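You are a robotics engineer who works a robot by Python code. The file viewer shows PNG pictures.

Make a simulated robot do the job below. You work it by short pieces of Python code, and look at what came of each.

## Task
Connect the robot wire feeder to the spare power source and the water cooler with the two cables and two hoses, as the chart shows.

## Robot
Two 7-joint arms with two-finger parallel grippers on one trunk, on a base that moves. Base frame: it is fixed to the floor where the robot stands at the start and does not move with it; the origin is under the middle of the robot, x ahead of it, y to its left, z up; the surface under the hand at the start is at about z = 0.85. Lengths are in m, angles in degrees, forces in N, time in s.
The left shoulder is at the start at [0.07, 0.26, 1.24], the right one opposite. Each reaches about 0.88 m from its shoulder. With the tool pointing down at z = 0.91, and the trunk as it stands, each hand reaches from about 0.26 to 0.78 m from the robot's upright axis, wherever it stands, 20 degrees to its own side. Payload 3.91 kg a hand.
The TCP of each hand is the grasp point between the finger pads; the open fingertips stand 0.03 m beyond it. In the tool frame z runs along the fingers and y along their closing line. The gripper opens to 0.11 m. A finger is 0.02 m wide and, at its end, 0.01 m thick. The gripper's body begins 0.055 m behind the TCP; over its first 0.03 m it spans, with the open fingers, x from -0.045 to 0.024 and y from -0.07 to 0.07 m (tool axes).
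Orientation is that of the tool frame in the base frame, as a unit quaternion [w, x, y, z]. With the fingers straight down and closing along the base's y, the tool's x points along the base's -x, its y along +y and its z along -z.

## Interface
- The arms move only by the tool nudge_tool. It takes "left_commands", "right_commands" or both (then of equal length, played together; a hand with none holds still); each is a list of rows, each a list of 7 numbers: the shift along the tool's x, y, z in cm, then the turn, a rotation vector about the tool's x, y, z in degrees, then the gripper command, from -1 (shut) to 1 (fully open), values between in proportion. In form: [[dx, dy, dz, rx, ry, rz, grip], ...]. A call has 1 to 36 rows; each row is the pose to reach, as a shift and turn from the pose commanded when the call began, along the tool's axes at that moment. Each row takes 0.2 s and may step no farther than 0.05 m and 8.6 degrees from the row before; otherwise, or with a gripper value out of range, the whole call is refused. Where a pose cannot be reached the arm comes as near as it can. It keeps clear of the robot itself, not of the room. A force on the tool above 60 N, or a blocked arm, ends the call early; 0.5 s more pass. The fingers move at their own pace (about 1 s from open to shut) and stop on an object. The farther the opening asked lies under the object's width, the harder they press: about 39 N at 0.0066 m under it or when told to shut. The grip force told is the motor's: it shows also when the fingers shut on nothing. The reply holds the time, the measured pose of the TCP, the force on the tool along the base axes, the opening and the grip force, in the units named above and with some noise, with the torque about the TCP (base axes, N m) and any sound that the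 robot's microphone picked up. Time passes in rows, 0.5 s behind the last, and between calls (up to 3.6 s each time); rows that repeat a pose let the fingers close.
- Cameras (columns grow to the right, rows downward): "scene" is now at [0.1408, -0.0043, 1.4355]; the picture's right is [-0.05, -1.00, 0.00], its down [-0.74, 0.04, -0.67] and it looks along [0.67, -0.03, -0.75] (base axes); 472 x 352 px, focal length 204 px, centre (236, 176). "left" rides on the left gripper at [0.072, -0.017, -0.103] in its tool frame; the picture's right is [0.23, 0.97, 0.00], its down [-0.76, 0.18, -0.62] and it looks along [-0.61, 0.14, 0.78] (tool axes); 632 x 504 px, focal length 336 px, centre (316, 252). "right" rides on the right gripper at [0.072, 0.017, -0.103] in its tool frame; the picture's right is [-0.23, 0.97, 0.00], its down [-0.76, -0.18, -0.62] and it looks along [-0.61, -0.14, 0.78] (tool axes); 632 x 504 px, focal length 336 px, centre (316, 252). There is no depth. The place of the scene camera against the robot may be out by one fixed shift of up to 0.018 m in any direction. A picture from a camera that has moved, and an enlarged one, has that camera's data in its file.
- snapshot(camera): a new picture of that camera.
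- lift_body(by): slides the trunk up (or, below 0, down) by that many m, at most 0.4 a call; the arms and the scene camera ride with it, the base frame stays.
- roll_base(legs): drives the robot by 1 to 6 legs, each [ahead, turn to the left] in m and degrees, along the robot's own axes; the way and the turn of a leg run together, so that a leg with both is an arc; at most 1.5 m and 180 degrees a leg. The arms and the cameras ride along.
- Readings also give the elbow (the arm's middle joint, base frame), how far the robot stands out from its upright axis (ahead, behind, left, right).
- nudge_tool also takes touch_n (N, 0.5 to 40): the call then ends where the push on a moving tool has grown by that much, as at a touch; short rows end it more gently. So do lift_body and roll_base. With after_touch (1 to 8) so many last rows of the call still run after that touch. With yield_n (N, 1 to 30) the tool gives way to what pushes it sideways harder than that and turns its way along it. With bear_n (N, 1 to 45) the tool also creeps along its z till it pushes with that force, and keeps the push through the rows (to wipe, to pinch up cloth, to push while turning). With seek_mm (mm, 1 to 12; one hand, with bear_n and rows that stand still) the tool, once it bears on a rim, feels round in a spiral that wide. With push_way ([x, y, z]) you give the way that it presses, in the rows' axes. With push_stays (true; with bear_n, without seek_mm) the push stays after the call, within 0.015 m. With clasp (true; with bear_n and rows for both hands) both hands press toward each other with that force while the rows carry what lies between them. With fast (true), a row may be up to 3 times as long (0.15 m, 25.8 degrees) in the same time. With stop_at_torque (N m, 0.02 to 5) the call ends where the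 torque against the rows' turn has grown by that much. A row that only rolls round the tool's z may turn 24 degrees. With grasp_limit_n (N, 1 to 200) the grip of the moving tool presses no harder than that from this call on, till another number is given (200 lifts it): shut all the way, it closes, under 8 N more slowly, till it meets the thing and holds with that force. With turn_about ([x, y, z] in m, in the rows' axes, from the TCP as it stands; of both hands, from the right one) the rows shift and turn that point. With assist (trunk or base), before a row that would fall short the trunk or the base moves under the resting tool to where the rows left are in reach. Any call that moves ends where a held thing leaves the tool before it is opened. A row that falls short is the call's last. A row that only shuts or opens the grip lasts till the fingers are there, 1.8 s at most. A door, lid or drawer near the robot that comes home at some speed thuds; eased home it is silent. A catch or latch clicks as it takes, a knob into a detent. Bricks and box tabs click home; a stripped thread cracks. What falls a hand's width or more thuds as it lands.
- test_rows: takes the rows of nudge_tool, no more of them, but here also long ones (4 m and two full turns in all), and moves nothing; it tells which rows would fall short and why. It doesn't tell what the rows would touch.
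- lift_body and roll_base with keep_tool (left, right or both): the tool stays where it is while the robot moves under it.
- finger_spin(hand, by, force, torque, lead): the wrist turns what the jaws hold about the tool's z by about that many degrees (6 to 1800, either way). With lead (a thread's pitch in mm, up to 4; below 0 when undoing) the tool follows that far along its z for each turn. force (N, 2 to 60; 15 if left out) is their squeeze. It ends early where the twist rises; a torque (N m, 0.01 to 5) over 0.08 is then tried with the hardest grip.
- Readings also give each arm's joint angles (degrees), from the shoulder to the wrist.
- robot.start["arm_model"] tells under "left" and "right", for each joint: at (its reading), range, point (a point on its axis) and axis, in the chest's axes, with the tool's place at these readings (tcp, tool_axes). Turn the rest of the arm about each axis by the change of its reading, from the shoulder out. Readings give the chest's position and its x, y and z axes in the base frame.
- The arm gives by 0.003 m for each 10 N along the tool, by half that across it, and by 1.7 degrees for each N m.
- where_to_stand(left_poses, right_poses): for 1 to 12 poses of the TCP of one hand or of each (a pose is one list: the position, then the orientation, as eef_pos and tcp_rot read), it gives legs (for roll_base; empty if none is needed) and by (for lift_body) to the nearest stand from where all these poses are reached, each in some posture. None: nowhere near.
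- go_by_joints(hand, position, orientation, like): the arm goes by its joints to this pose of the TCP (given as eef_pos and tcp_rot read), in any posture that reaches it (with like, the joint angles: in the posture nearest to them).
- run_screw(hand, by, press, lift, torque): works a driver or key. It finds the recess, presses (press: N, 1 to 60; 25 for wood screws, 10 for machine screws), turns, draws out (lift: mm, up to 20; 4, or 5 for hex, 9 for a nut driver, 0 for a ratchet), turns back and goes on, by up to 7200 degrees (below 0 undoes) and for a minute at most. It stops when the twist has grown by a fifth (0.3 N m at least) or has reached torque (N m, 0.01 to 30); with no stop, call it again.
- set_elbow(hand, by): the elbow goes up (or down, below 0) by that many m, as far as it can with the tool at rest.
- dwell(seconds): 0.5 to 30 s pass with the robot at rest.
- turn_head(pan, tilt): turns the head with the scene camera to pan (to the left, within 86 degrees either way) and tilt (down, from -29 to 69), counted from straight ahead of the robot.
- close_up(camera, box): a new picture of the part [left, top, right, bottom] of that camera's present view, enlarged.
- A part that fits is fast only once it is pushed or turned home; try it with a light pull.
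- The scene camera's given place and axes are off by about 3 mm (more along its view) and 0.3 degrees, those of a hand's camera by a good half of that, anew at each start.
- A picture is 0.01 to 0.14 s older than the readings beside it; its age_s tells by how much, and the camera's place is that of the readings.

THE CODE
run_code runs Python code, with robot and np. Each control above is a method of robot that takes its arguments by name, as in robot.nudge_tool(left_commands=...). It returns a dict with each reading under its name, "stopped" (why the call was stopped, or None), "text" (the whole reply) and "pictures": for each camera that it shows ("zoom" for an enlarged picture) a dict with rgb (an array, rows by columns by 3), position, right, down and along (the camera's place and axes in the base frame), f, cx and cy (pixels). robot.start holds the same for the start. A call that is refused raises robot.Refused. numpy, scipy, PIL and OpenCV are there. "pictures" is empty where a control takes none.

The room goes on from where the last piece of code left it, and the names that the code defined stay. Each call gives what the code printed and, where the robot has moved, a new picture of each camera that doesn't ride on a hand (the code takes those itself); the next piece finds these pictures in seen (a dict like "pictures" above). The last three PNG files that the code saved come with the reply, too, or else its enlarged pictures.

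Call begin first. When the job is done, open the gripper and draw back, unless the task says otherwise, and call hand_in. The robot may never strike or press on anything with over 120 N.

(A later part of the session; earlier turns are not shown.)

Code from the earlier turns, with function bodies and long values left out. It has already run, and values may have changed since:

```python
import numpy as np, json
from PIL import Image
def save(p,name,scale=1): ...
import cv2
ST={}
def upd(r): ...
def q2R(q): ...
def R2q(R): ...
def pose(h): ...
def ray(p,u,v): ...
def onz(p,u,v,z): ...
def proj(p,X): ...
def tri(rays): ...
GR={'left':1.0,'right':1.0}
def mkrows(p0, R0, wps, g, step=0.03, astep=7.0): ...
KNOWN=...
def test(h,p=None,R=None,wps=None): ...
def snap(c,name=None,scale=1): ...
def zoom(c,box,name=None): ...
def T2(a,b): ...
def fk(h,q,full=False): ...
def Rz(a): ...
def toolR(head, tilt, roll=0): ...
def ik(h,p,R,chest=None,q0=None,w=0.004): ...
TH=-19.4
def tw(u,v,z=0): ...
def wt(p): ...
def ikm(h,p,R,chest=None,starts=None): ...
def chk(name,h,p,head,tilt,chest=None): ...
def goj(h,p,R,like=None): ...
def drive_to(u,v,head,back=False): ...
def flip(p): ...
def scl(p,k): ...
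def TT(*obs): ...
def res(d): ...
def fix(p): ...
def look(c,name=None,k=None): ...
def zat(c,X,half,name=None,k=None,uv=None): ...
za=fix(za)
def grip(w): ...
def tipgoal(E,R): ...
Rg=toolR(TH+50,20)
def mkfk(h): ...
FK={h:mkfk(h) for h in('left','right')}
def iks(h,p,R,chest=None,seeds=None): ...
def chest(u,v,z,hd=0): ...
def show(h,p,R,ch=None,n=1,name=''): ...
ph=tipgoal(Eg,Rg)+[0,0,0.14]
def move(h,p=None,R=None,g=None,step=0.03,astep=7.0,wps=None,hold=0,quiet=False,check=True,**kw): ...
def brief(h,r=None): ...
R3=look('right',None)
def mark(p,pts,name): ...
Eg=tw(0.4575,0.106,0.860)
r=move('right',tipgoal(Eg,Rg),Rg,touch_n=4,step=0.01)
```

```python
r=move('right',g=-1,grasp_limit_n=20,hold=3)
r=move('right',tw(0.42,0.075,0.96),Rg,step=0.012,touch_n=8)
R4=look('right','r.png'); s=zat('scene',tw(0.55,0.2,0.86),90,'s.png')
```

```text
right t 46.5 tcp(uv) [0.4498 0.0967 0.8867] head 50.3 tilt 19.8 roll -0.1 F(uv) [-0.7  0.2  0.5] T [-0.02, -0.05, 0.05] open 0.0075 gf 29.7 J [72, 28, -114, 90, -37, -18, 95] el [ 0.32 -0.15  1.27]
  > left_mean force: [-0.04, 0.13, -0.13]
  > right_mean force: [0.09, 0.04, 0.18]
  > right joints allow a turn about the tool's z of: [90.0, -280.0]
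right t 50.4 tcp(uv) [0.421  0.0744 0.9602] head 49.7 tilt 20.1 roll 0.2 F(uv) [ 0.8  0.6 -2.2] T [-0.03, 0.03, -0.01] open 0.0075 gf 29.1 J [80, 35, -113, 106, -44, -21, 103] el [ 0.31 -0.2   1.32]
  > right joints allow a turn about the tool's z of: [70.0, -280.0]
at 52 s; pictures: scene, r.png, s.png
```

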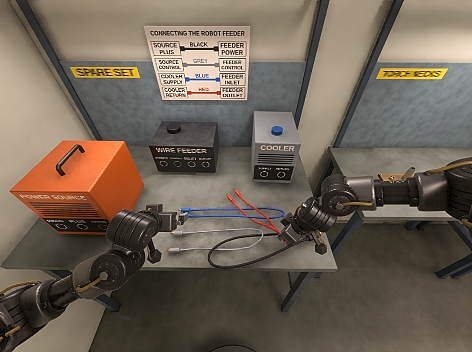

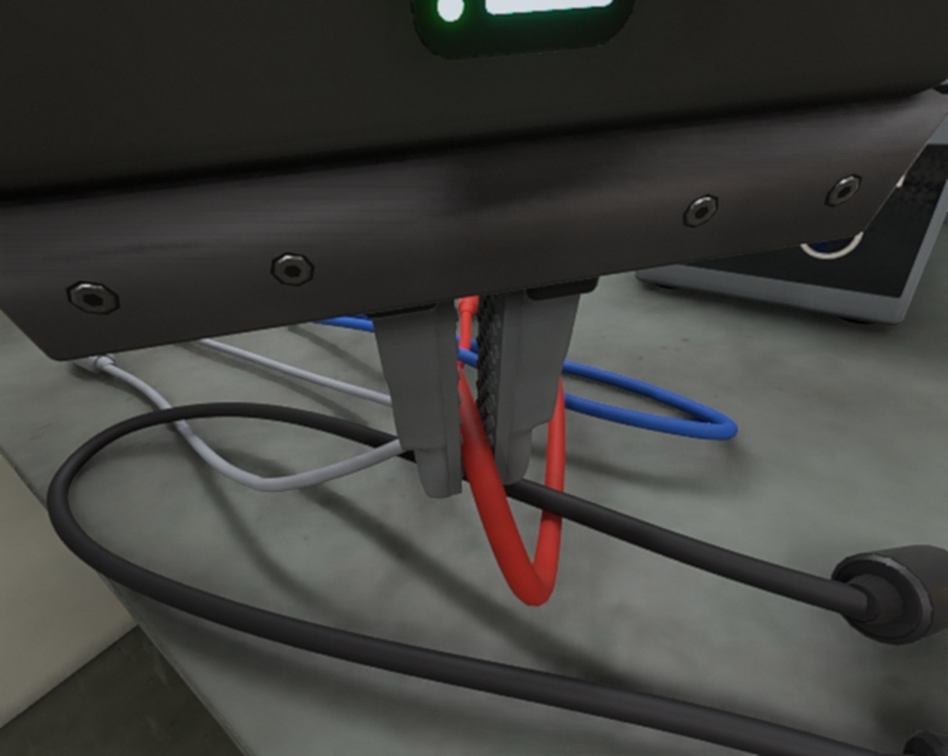

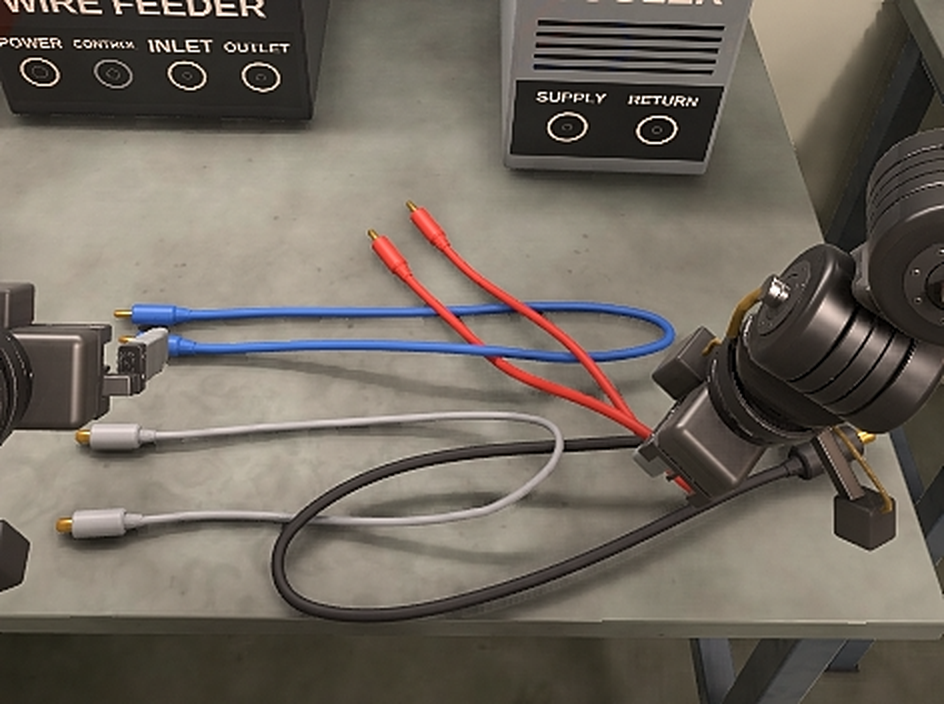

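```python
r=move('right',tw(0.42,0.07,1.06),Rg,step=0.012,touch_n=8)
R4=look('right','r.png'); s=zat('scene',tw(0.55,0.2,0.9),100,'s.png')
```

```text
right t 58.6 tcp(uv) [0.4194 0.071  1.0589] head 50.1 tilt 20.0 roll -0.1 F(uv) [-0.4 -0.4 -2. ] T [-0.04, 0.07, 0.01] open 0.0074 gf 29.1 J [91, 38, -109, 116, -54, -16, 114] el [ 0.31 -0.22  1.38]
  > right joints allow a turn about the tool's z of: [60.0, -290.0]
at 59 s; pictures: scene, r.png, s.png
```

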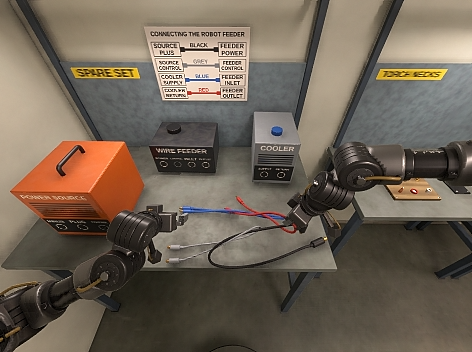

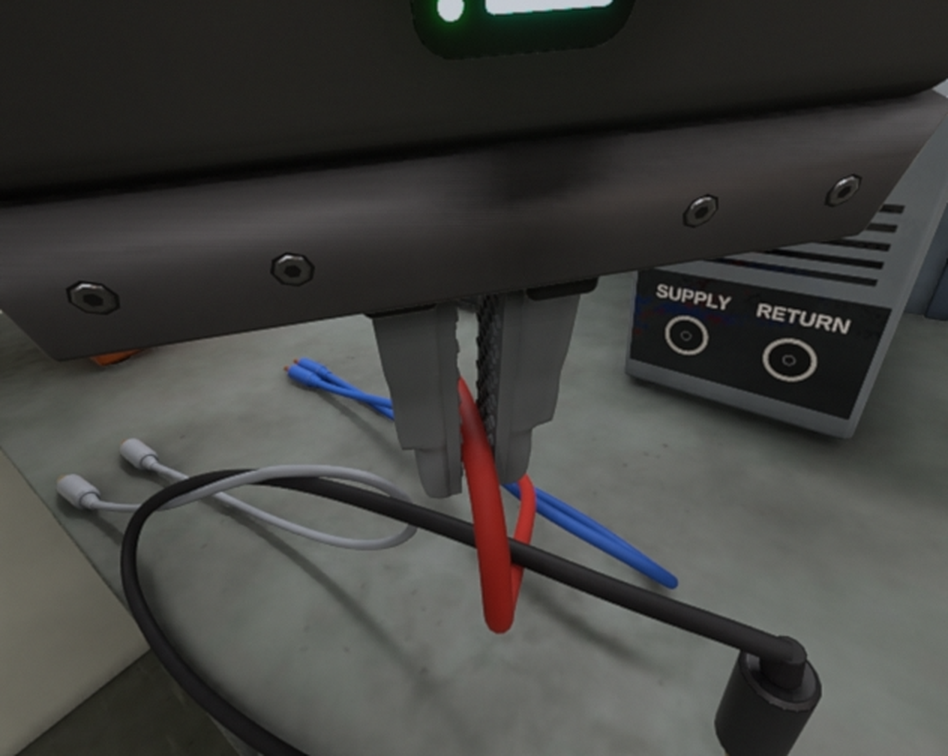

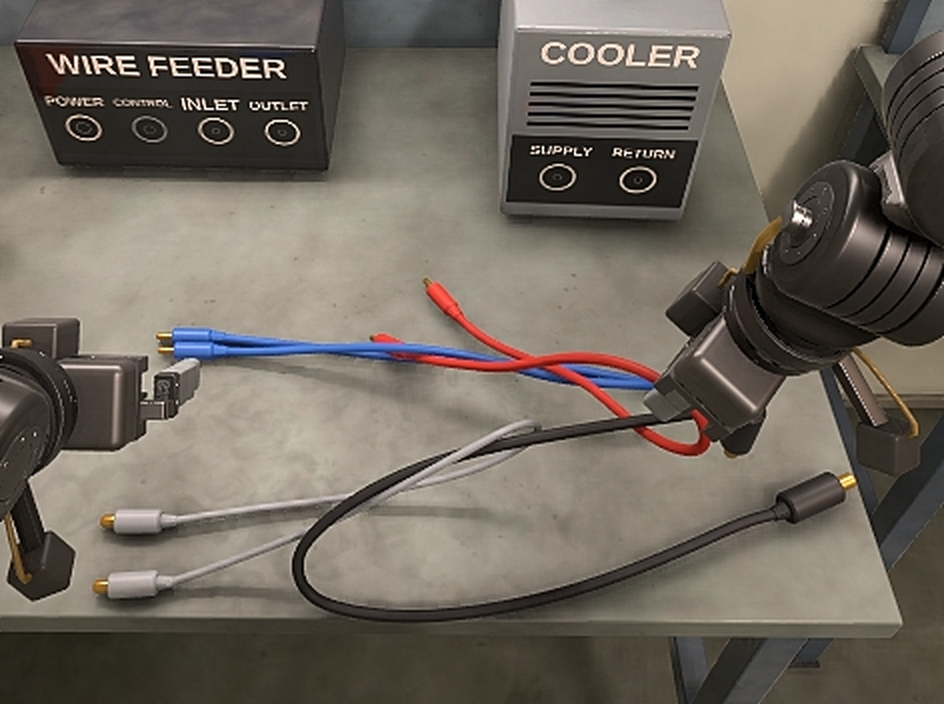

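```python
pl=tw(0.52,0.42,1.03);Rl=toolR(TH-60,45)
show('left',pl,Rl,n=2)
r=move('left',pl,Rl)
L2=look('left','l.png')
```

```text
left m51 [ 70.  43. -92.  93. -31.  -3.  71.] el [0.27 0.74 1.29] n 43
 left m51 [ 68.  43. -89.  93. -33.  -3.  70.] el [0.26 0.74 1.28] n 43
left t 62.3 tcp(uv) [0.52   0.4195 1.0328] head -60.0 tilt 44.8 roll 0.0 F(uv) [-0.1 -0.6  0. ] T [0.03, -0.02, 0.01] open 0.1101 gf 0.1 J [33, -14, 11, 88, 70, -114, -129] el [0.22 0.43 1.09]
  > left joints allow a turn about the tool's z of: [0.0, -60.0]
at 63 s; pictures: scene, l.png
```

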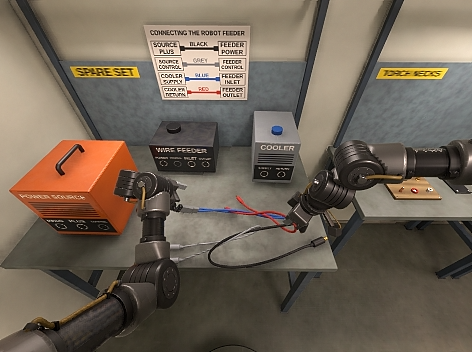

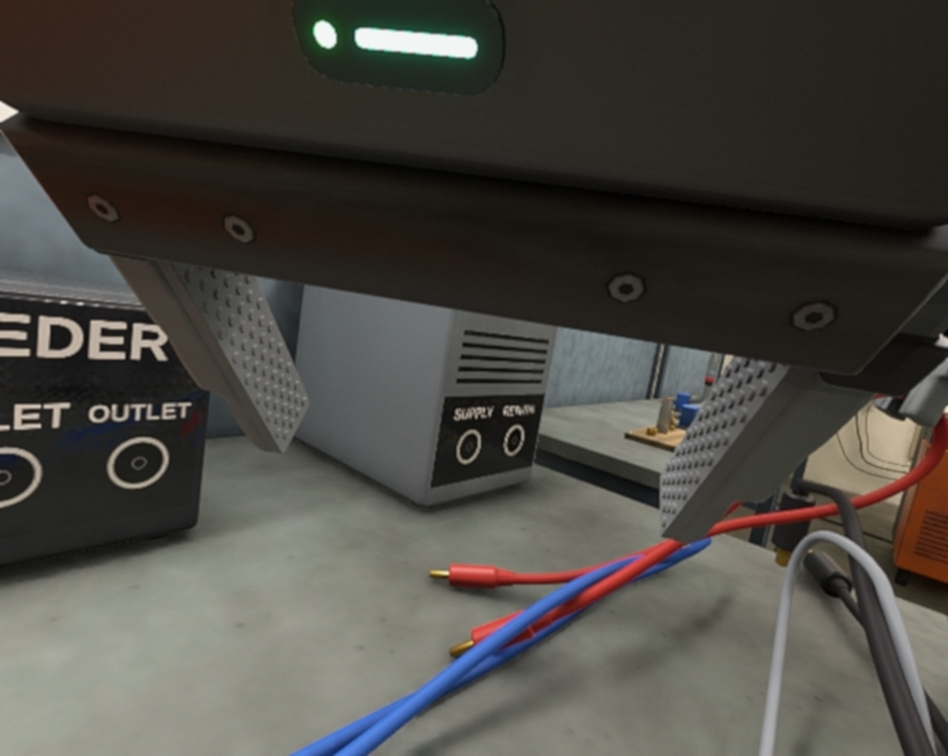

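```python
for z,t,hd,u in((1.08,-20,50,0.46),(1.08,-35,50,0.48),(1.08,-35,20,0.48),(1.15,-25,50,0.48),(1.08,-45,0,0.48),(1.08,-35,70,0.5)):
    print(z,t,hd); show('right',tw(u,0.09,z),toolR(TH+hd,t)); test('right',tw(u,0.09,z),toolR(TH+hd,t))
```

```text
1.08 -20 50
 right m12 [ 103.    1. -132.   77.  -72.   30.  110.] el [0.37 0.01 1.45] n 21
5 every row is in reach
1.08 -35 50
 right none
7 right hand would fall short: row 7 (row 7: joint 3, 5 at its end (1 is at the shoulder); short by 0.004 m and 3.0 degrees; no clear posture reaches the last pose from here; it does with the base 0.1 m ahead and 0.0 to the left; it does with the tool turned by [-11.0, -6.0, 9.0] degrees about the base axes; with assist the robot looks for a place from which the rows are in reach)
1.08 -35 20
 right none
8 right hand would fall short: row 8 (row 8: joint 3, 5 at its end (1 is at the shoulder); short by 0.006 m and 6.0 degrees; no clear posture reaches the last pose from here; it does with the base 0.1 m ahead and 0.0 to the left; it does with the tool turned by [-12.0, 0.0, 9.0] degrees about the base axes; with assist the robot looks for a place from which the rows are in reach)
1.15 -25 50
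 right m2 [ 108.   -6. -136.   65.  -82.   43.   97.] el [0.35 0.05 1.48] n 20
6 every row is in reach
1.08 -45 0
 right none
10 right hand would fall short: row 9, 10 (row 9: joint 3, 5 at its end (1 is at the shoulder); short by 0.007 m and 8.0 degrees; no clear posture reaches the last pose from here; it does with the base 0.1 m ahead and 0.0 to the left; it does with the tool turned by [4.0, -13.0, -7.0] degrees about the base axes; with assist the robot looks for a place from which the rows are in reach)
1.08 -35 70
 right none
7 right hand would fall short: row 7 (row 7: joint 3, 5 at its end (1 is at the shoulder); short by 0.004 m and 2.0 degrees; no clear posture reaches the last pose from here; it does with the base 0.1 m ahead and 0.0 to the left; it does with the tool turned by [-8.0, -9.0, 9.0] degrees about the base axes; with assist the robot looks for a place from which the rows are in reach)
at 63 s; pictures: scene
```

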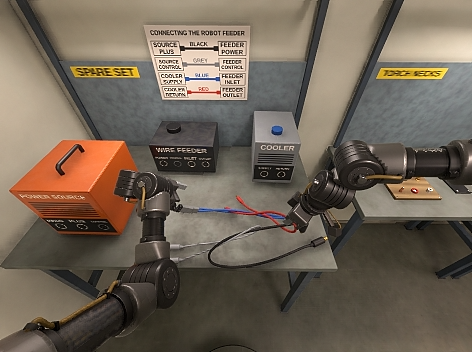

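```python
r=move('right',tw(0.45,0.09,1.11),toolR(TH+50,-22),step=0.01,astep=3)
L2=look('left','l.png'); s=zat('scene',tw(0.55,0.2,0.93),100,'s.png');R4=look('right','r.png')
```

```text
right t 66.2 tcp(uv) [0.4506 0.0909 1.1106] head 50.0 tilt -22.1 roll -0.4 F(uv) [ 0.9  0.8 -1.6] T [0.01, -0.03, -0.03] open 0.0074 gf 29.3 J [106, 1, -130, 79, -76, 32, 110] el [0.36 0.01 1.47]
  > right joints allow a turn about the tool's z of: [60.0, -290.0]
at 69 s; pictures: scene, l.png, s.png, r.png
```

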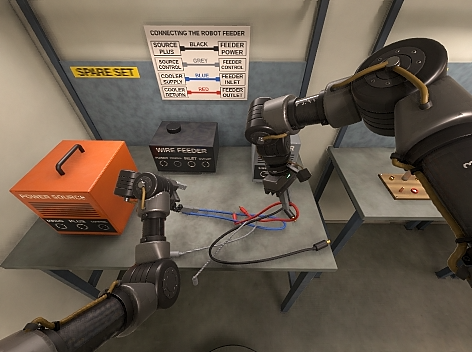

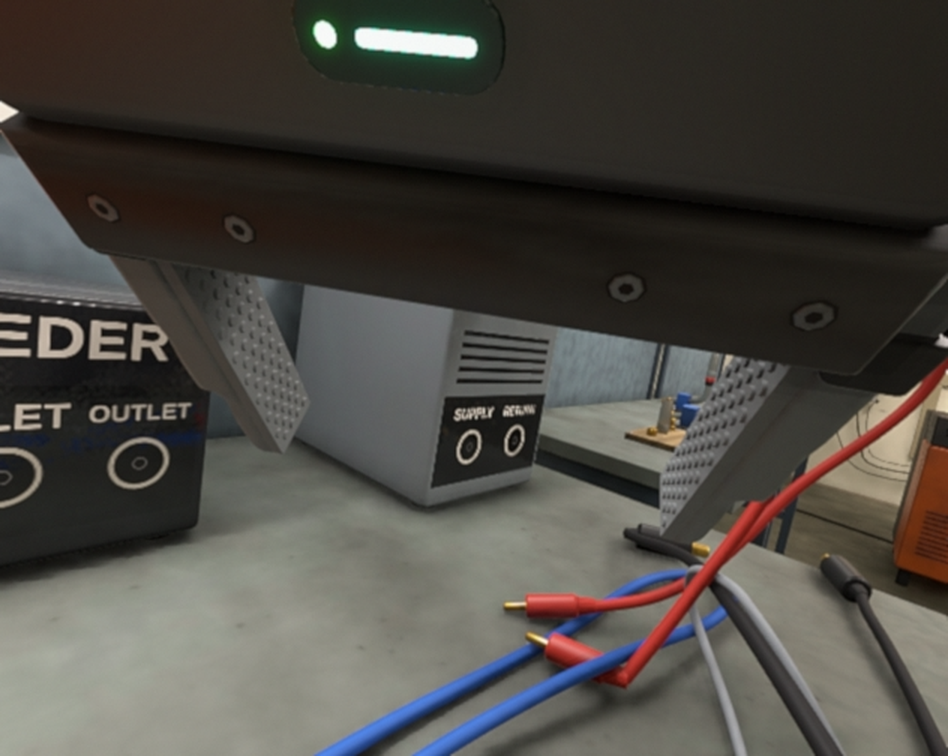

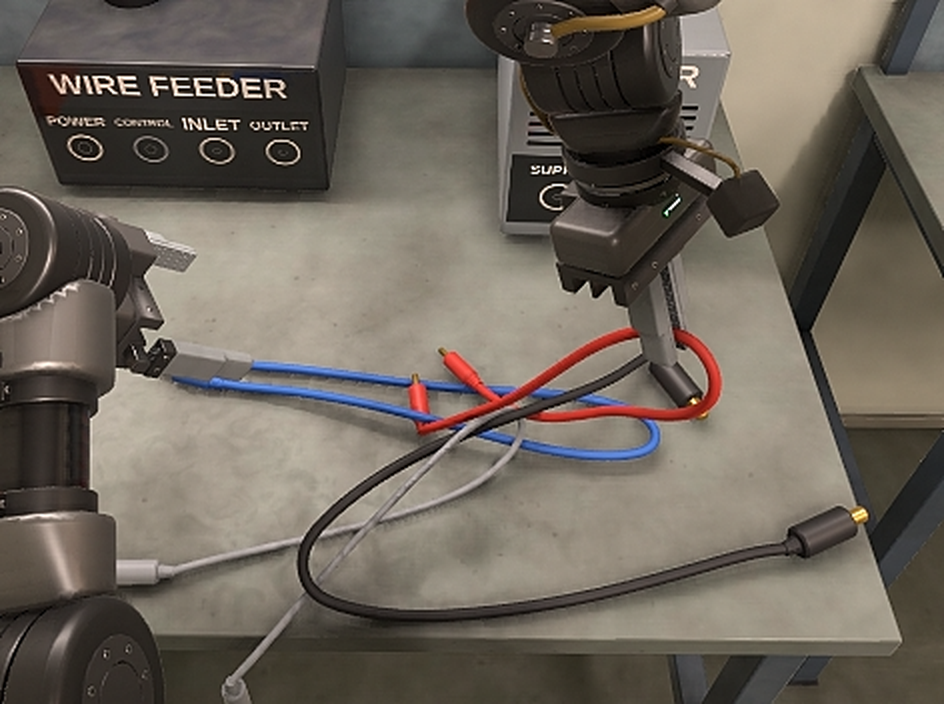

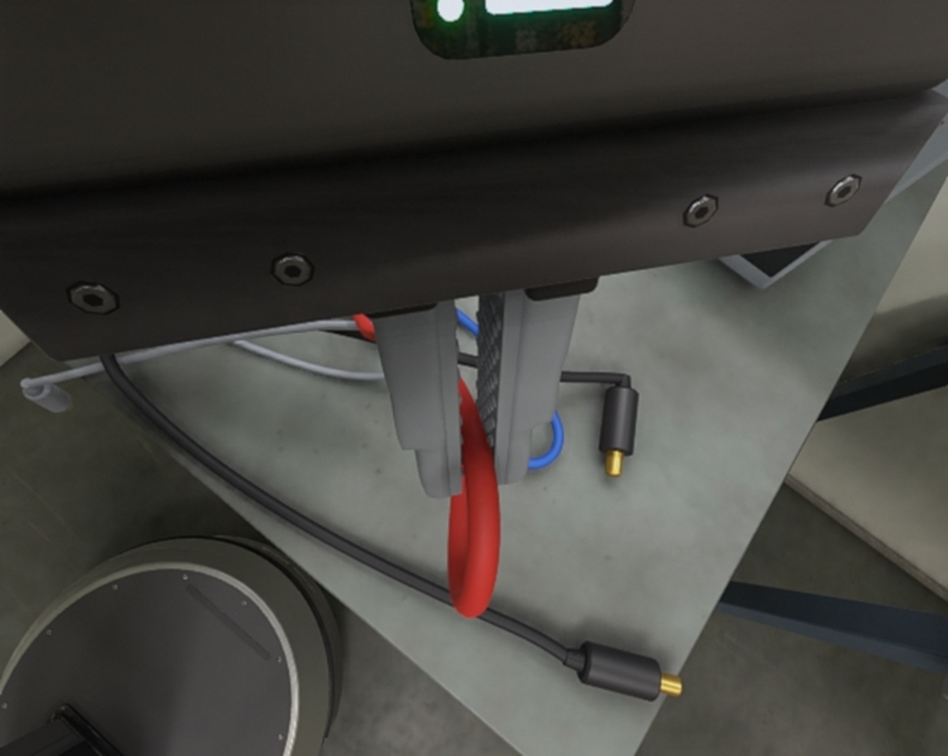

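```python
r=move('right',tw(0.46,0.11,1.20),toolR(TH+50,-15),step=0.008,astep=3)
L2=look('left','l.png'); s=zat('scene',tw(0.50,0.25,0.93),110,'s.png')
```

```text
right t 76.1 tcp(uv) [0.4603 0.1084 1.2008] head 50.1 tilt -15.2 roll 0.6 F(uv) [ 0.7  0.5 -1.3] T [-0.04, 0.02, -0.01] open 0.0074 gf 29.1 J [117, 3, -128, 84, -73, 38, 112] el [ 0.34 -0.    1.54]
  > right joints allow a turn about the tool's z of: [60.0, -290.0]
at 78 s; pictures: scene, l.png, s.png
```

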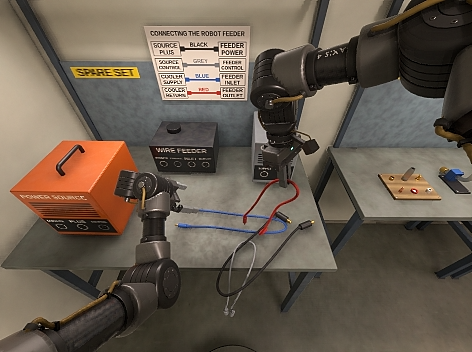

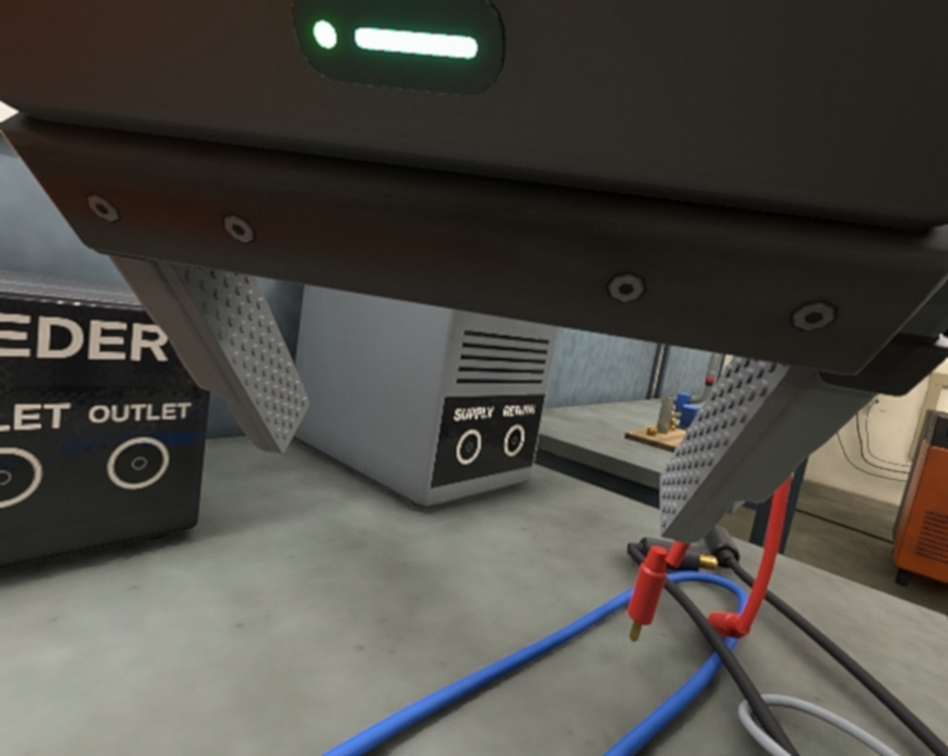

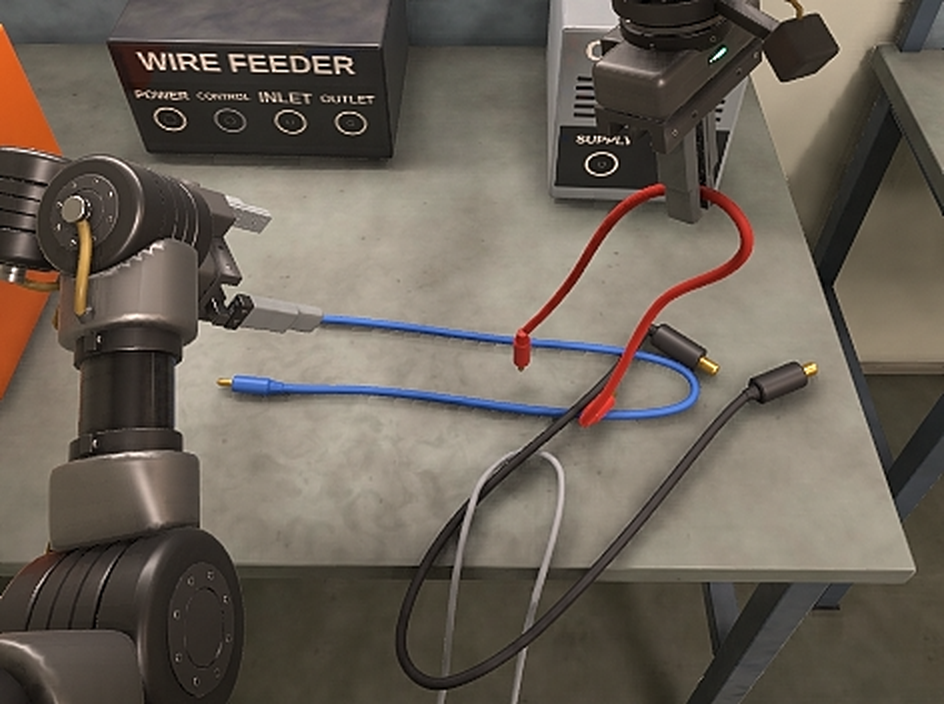

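```python
s1=zat('scene',None,70,'z1.png',uv=(255,270)); s2=zat('scene',None,30,'z2.png',uv=(245,255))
for n,uv,z in (('greyapex',(530,455),0.87),('blkapex',(430,685),0.85),('blk1',(680,343),0.863),('blk2',(778,382),0.863),('blkfar edge',(440,565),0.856),('blknear edge',(600,568),0.856)): print(n,wt(onz(s,*uv,z)))
```

```text
greyapex [0.4337 0.1967 0.87  ]
blkapex [0.2586 0.2765 0.85  ]
blk1 [0.5558 0.0459 0.863 ]
blk2 [ 0.513  -0.0399  0.863 ]
blkfar edge [0.3444 0.2723 0.856 ]
blknear edge [0.3431 0.1421 0.856 ]
at 83 s; pictures: z1.png, z2.png
```

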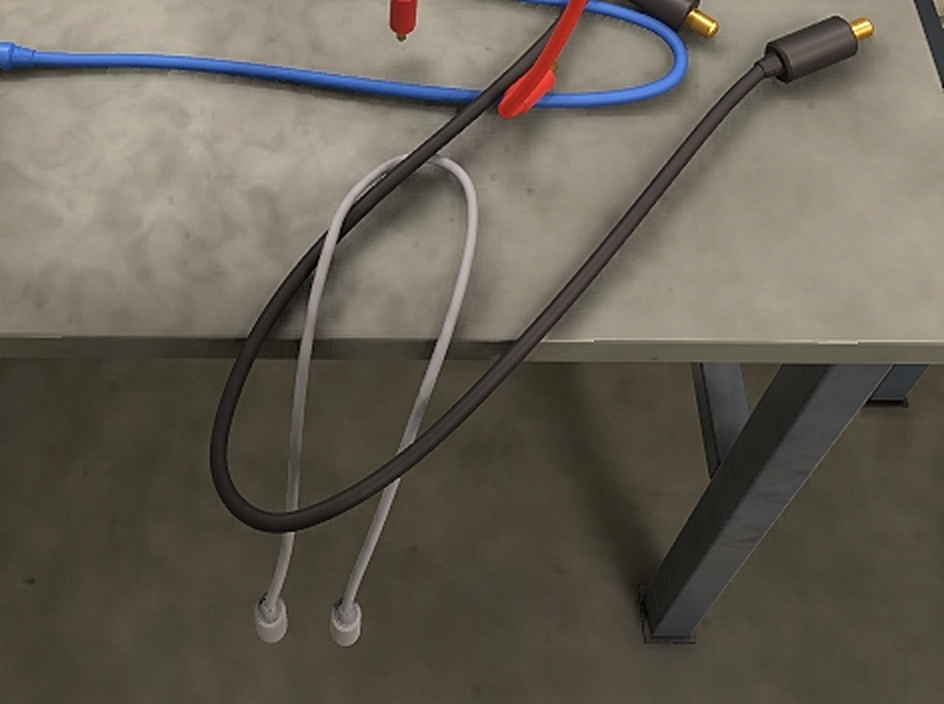

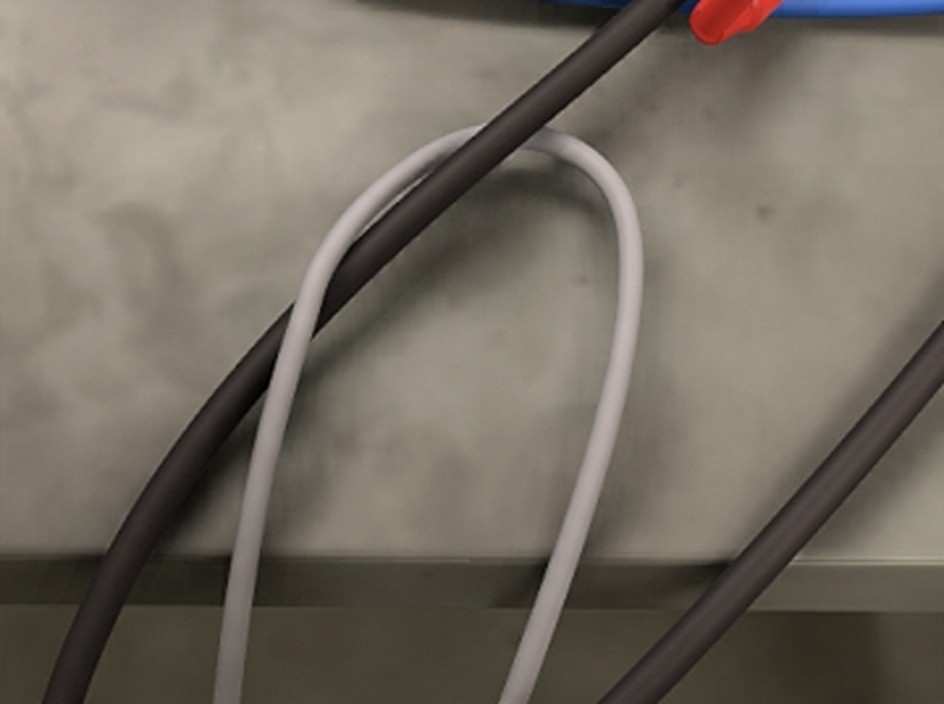

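```python
print(wt(onz(s2,505,135,0.865)))
r=move('right',wps=[(tw(0.46,0.10,1.28),toolR(TH+50,-8)),(tw(0.57,0.08,1.29),toolR(TH+50,5))],step=0.01,astep=3)
s2b=zat('scene',None,30,'z2.png',uv=(245,255)); s=zat('scene',tw(0.50,0.25,0.93),110,'s.png')
```

```text
[0.4395 0.1979 0.865 ]
right t 87.9 tcp(uv) [0.5689 0.0803 1.2896] head 49.9 tilt 5.4 roll -0.3 F(uv) [ 0.   0.2 -1.1] T [-0.04, 0.06, -0.01] open 0.0074 gf 28.9 J [122, 10, -129, 67, -65, 41, 98] el [ 0.32 -0.05  1.57]
  > right joints allow a turn about the tool's z of: [80.0, -280.0]
at 90 s; pictures: scene, z2.png, s.png
```

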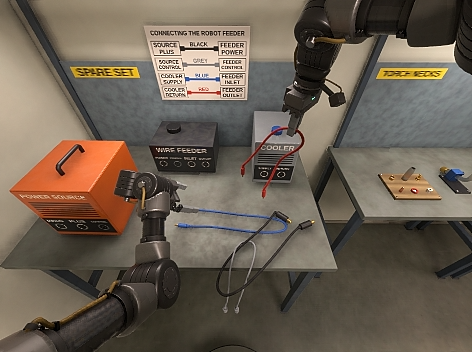

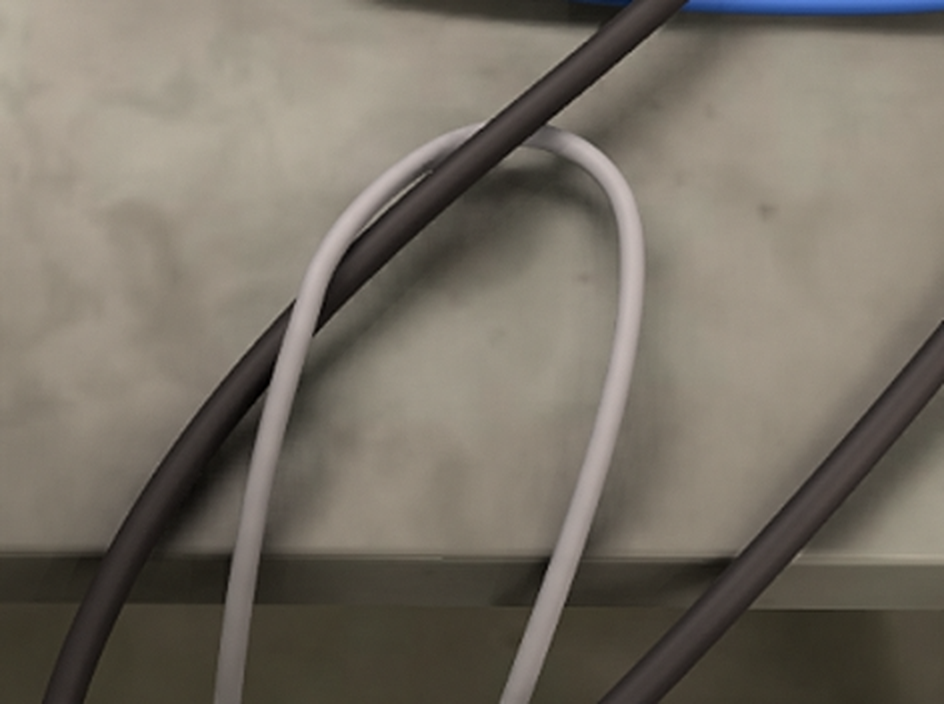

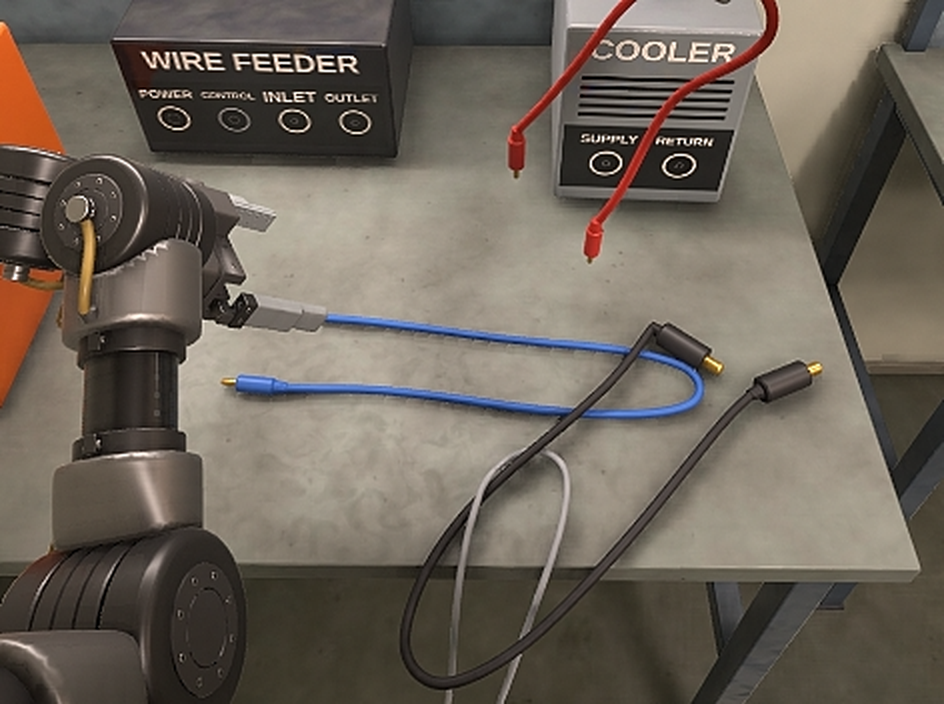

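```python
BOX={'source':((0.45,0.74),(0.69,0.97),(0.85,1.18)),'feeder':((0.81,1.03),(0.34,0.66),(0.85,1.05)),'cooler':((0.755,1.03),(-0.03,0.17),(0.85,1.13)),'table':((0.34,1.06),(-0.11,1.09),(0.80,0.85)),'wall':((-2,2),(1.10,2),(0,3)),'back':((1.03,2),(-2,2),(0,3))}
def bdist(P,b):
    lo=np.array([x[0] for x in b]);hi=np.array([x[1] for x in b]); return np.linalg.norm(np.maximum(0,np.maximum(lo-P,P-hi)),axis=-1)
def spheres(h,q,ch=None):
    if ch is None: cp,cR=np.array(ST['chest position']),np.array(ST['chest axes']).T
    else: cp,cR=np.array(ch[:3]),Rz(ch[3])
    a,b,P,A=FK[h](np.atleast_2d(q))
    S=[];rad=[]
    for t in(0.5,1): S.append(P[:,1]*(1-t)+P[:,3]*t);rad.append(0.065)
    for t in(0.33,0.66,1): S.append(P[:,3]*(1-t)+P[:,4]*t);rad.append(0.06)
    S.append(P[:,5]);rad.append(0.055);S.append(P[:,6]);rad.append(0.05)
    for l,rr in(((0,0,0.02),0.012),((0,0.06,0.02),0.012),((0,-0.06,0.02),0.012),((-0.01,0.06,-0.085),0.035),((-0.01,-0.06,-0.085),0.035),((0.08,0,-0.11),0.03)):
        S.append(a+b@np.array(l));rad.append(rr)
    S=np.stack(S,1)@cR.T+cp
    return S@Rz(TH),np.array(rad)
def sweep(h,q1,q0=None):
    q0=np.array(ST[h+'_joint angles']) if q0 is None else q0
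    Q=q0+(np.array(q1)-q0)*np.linspace(0,1,40)[:,None]
    S,rad=spheres(h,Q)
    print({k:round(float((bdist(S,b)-rad).min()),3) for k,b in BOX.items()},'tcp box',np.round(S[:,7].min(0),2),np.round(S[:,7].max(0),2))
pl=tw(0.42,0.46,1.08);Rl=toolR(TH-40,35)
sol=iks('left',pl,Rl); print(sol[0]); sweep('left',sol[0][1])
```

```text
(np.float64(20.28150033365118), array([ 65.4202,  50.2553, -73.7379, 123.7185, -61.9527, -29.7669,
       108.2592]), array([0.4783, 0.6629, 1.2814]))
{'source': 0.085, 'feeder': 0.173, 'cooler': 0.25, 'table': 0.155, 'wall': 0.251, 'back': 0.345} tcp box [0.43 0.35 1.02] [0.66 0.52 1.33]
at 90 s; pictures: none, as the robot has not moved
```

```python
r=goj('left',pl,Rl,sol[0][1])
L2=look('left','l.png'); s=look('scene','s.png')
```

```text
left t 99.0 tcp(uv) [0.4214 0.4608 1.0799] head -39.7 tilt 35.1 roll 0.1 F(uv) [-0.3  0.1  0.4] T [0.0, -0.01, 0.0] open 0.1101 gf 0.0 J [67, 51, -75, 124, -61, -30, 109] el [0.23 0.78 1.28]
at 100 s; pictures: scene, l.png, s.png
```

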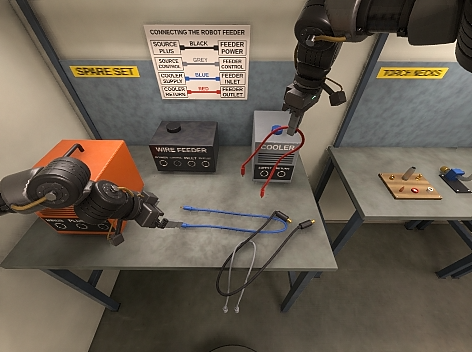

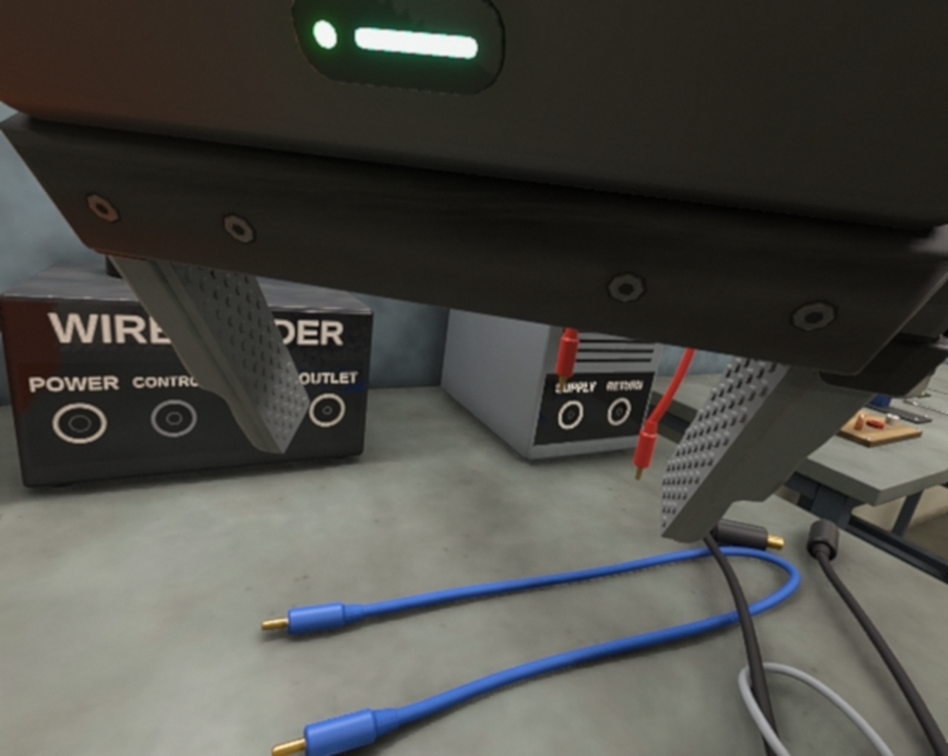

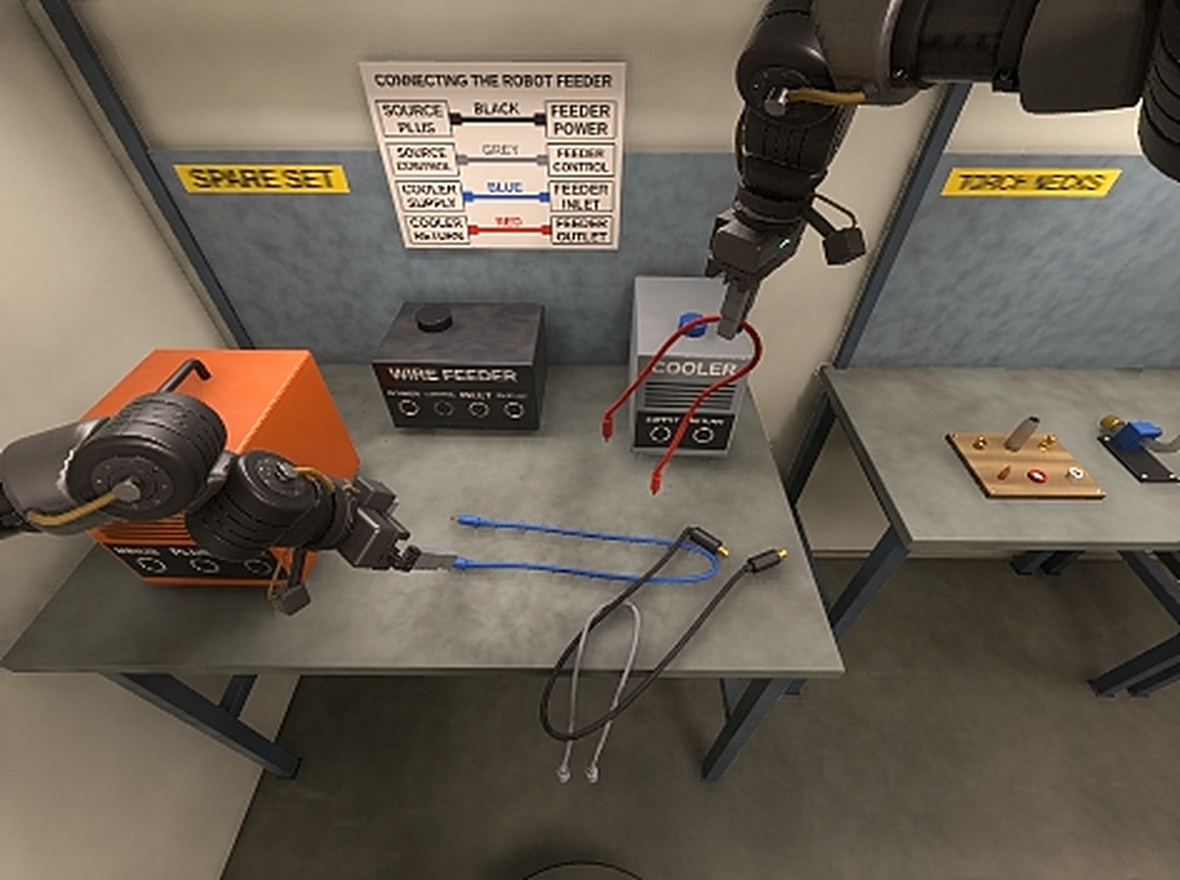

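```python
a,e=TT((L2,562,388),(s,607,443));print(wt(a),e)
b,e=TT((L2,638,479),(s,655,495));print(wt(b),e)
for n,uv in(('b1tip',(262,625)),('b1front',(290,622)),('b1rear',(343,614)),('b2tip',(273,749))): print(n,wt(onz(L2,*uv,0.859)))
for u0 in(-0.08,0.0):
    ch=chest(u0,0.25,1.39);print(u0)
    show('right',tw(0.68,0.27,1.22),toolR(TH+78,10),ch)
    show('right',tw(0.66,0.25,1.22),toolR(TH+70,15),ch)
    show('right',tw(0.64,0.07,0.89),toolR(TH+75,20),ch)
```

```text
[0.6604 0.2151 0.986 ] [2.7 2.7]
[0.6199 0.1308 0.9   ] [1.7 1.7]
b1tip [0.6008 0.4851 0.859 ]
b1front [0.5971 0.4684 0.859 ]
b1rear [0.5917 0.4348 0.859 ]
b2tip [0.5156 0.4907 0.859 ]
-0.08
 right none
 right none
 right none
0.0
 right none
 right m8 [ 107.   -4. -114.   53.  -63.   32.   84.] el [0.43 0.04 1.49] n 24
 right m28 [  70.   16. -105.   45.  -47.   14.   49.] el [ 0.42 -0.08  1.25] n 52
at 100 s; pictures: none, as the robot has not moved
```

```python
r=move('right',tw(0.55,0.20,1.28),toolR(TH+70,15),step=0.012,astep=3)
r=upd(robot.roll_base(legs=[[0.09,0]])); brief('right',r); print(ST['robot x, y, heading'])
test('right',wps=[(tw(0.66,0.27,1.22),toolR(TH+72,18)),(tw(0.655,0.22,1.12),toolR(TH+75,18)),(tw(0.64,0.07,0.90),toolR(TH+75,20))])
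s=look('scene','s.png')
```

```text
right t 102.5 tcp(uv) [0.5507 0.1988 1.2805] head 69.8 tilt 15.2 roll 0.4 F(uv) [ 0.4 -0.6 -1.1] T [-0.09, 0.07, -0.01] open 0.0074 gf 29.1 J [120, 6, -120, 73, -55, 36, 95] el [ 0.33 -0.02  1.56]
  > right joints allow a turn about the tool's z of: [90.0, -280.0]
right t 104.5 tcp(uv) [0.6438 0.2006 1.2785] head 70.5 tilt 14.8 roll 0.4 F(uv) [ 0.7 -0.1 -1. ] T [-0.05, 0.09, 0.0] open 0.0074 gf 29.0 J [120, 6, -121, 72, -55, 37, 95] el [ 0.42 -0.02  1.56]
[0.089, 0.2353, -18.8]
11 every row is in reach
at 106 s; pictures: scene, s.png
```

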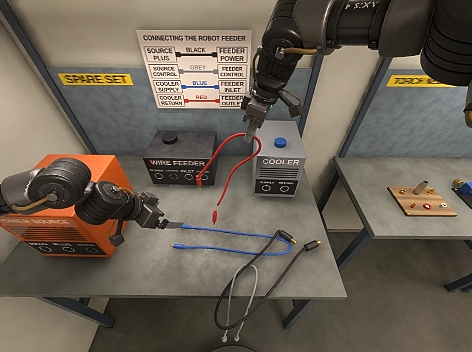

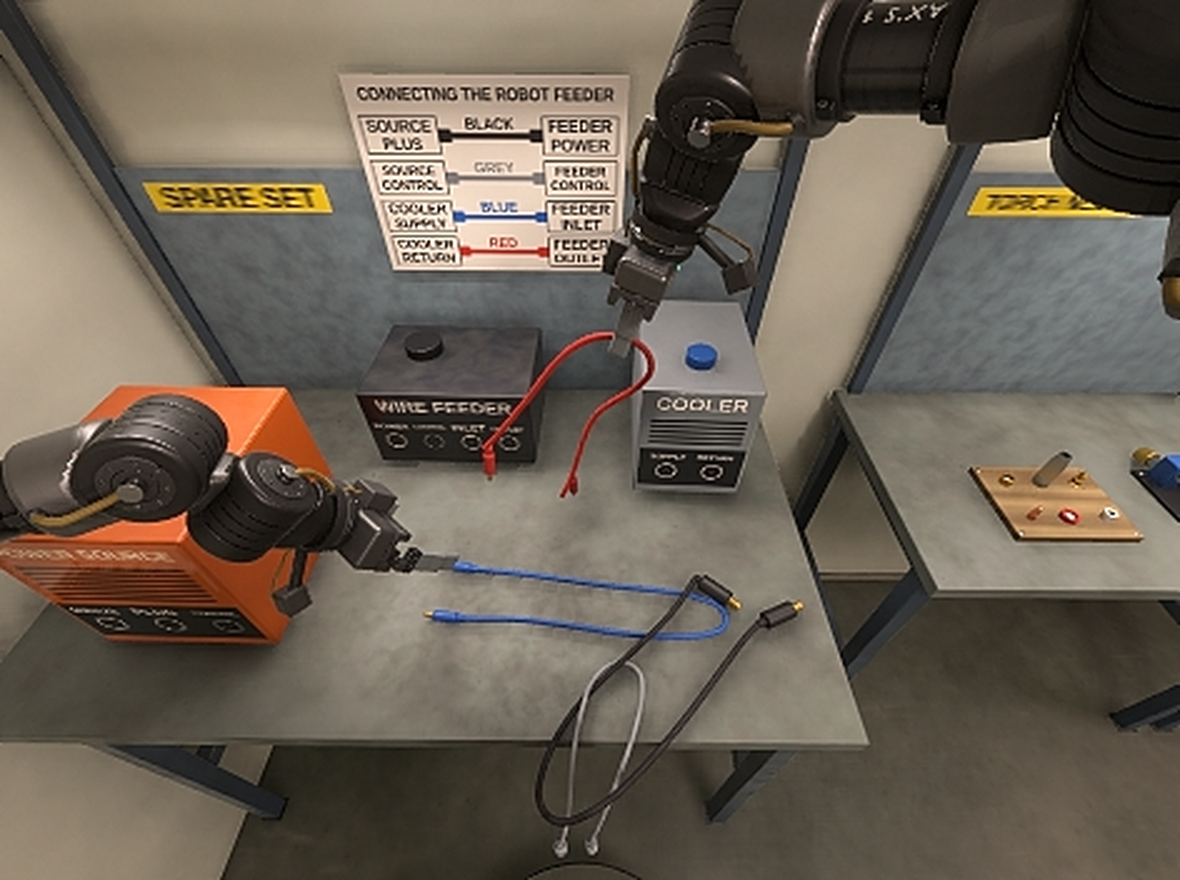

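```python
r=move('right',tw(0.645,0.31,1.255),toolR(TH+72,20),step=0.008,astep=3)
r=move('right',wps=[(tw(0.645,0.27,1.21),toolR(TH+72,20)),(tw(0.635,0.18,1.15),toolR(TH+72,20)),(tw(0.63,0.11,1.07),toolR(TH+72,20))],step=0.012,astep=3)
s=look('scene','s.png');L2=look('left','l.png')
```

```text
right t 113.7 tcp(uv) [0.6408 0.3111 1.257 ] head 71.6 tilt 20.0 roll -0.3 F(uv) [-0.5  0.6 -1.3] T [-0.12, 0.08, -0.02] open 0.0075 gf 29.1 J [114, -5, -116, 63, -52, 33, 98] el [0.43 0.05 1.52]
  > right joints allow a turn about the tool's z of: [90.0, -300.0]
right t 119.8 tcp(uv) [0.6306 0.1083 1.0689] head 72.1 tilt 20.0 roll -0.0 F(uv) [ 0.5  0.1 -1.2] T [-0.03, 0.04, 0.01] open 0.0075 gf 29.4 J [100, 21, -126, 83, -38, 16, 86] el [ 0.44 -0.12  1.43]
  > right joints allow a turn about the tool's z of: [100.0, -270.0]
at 120 s; pictures: scene, s.png, l.png
```

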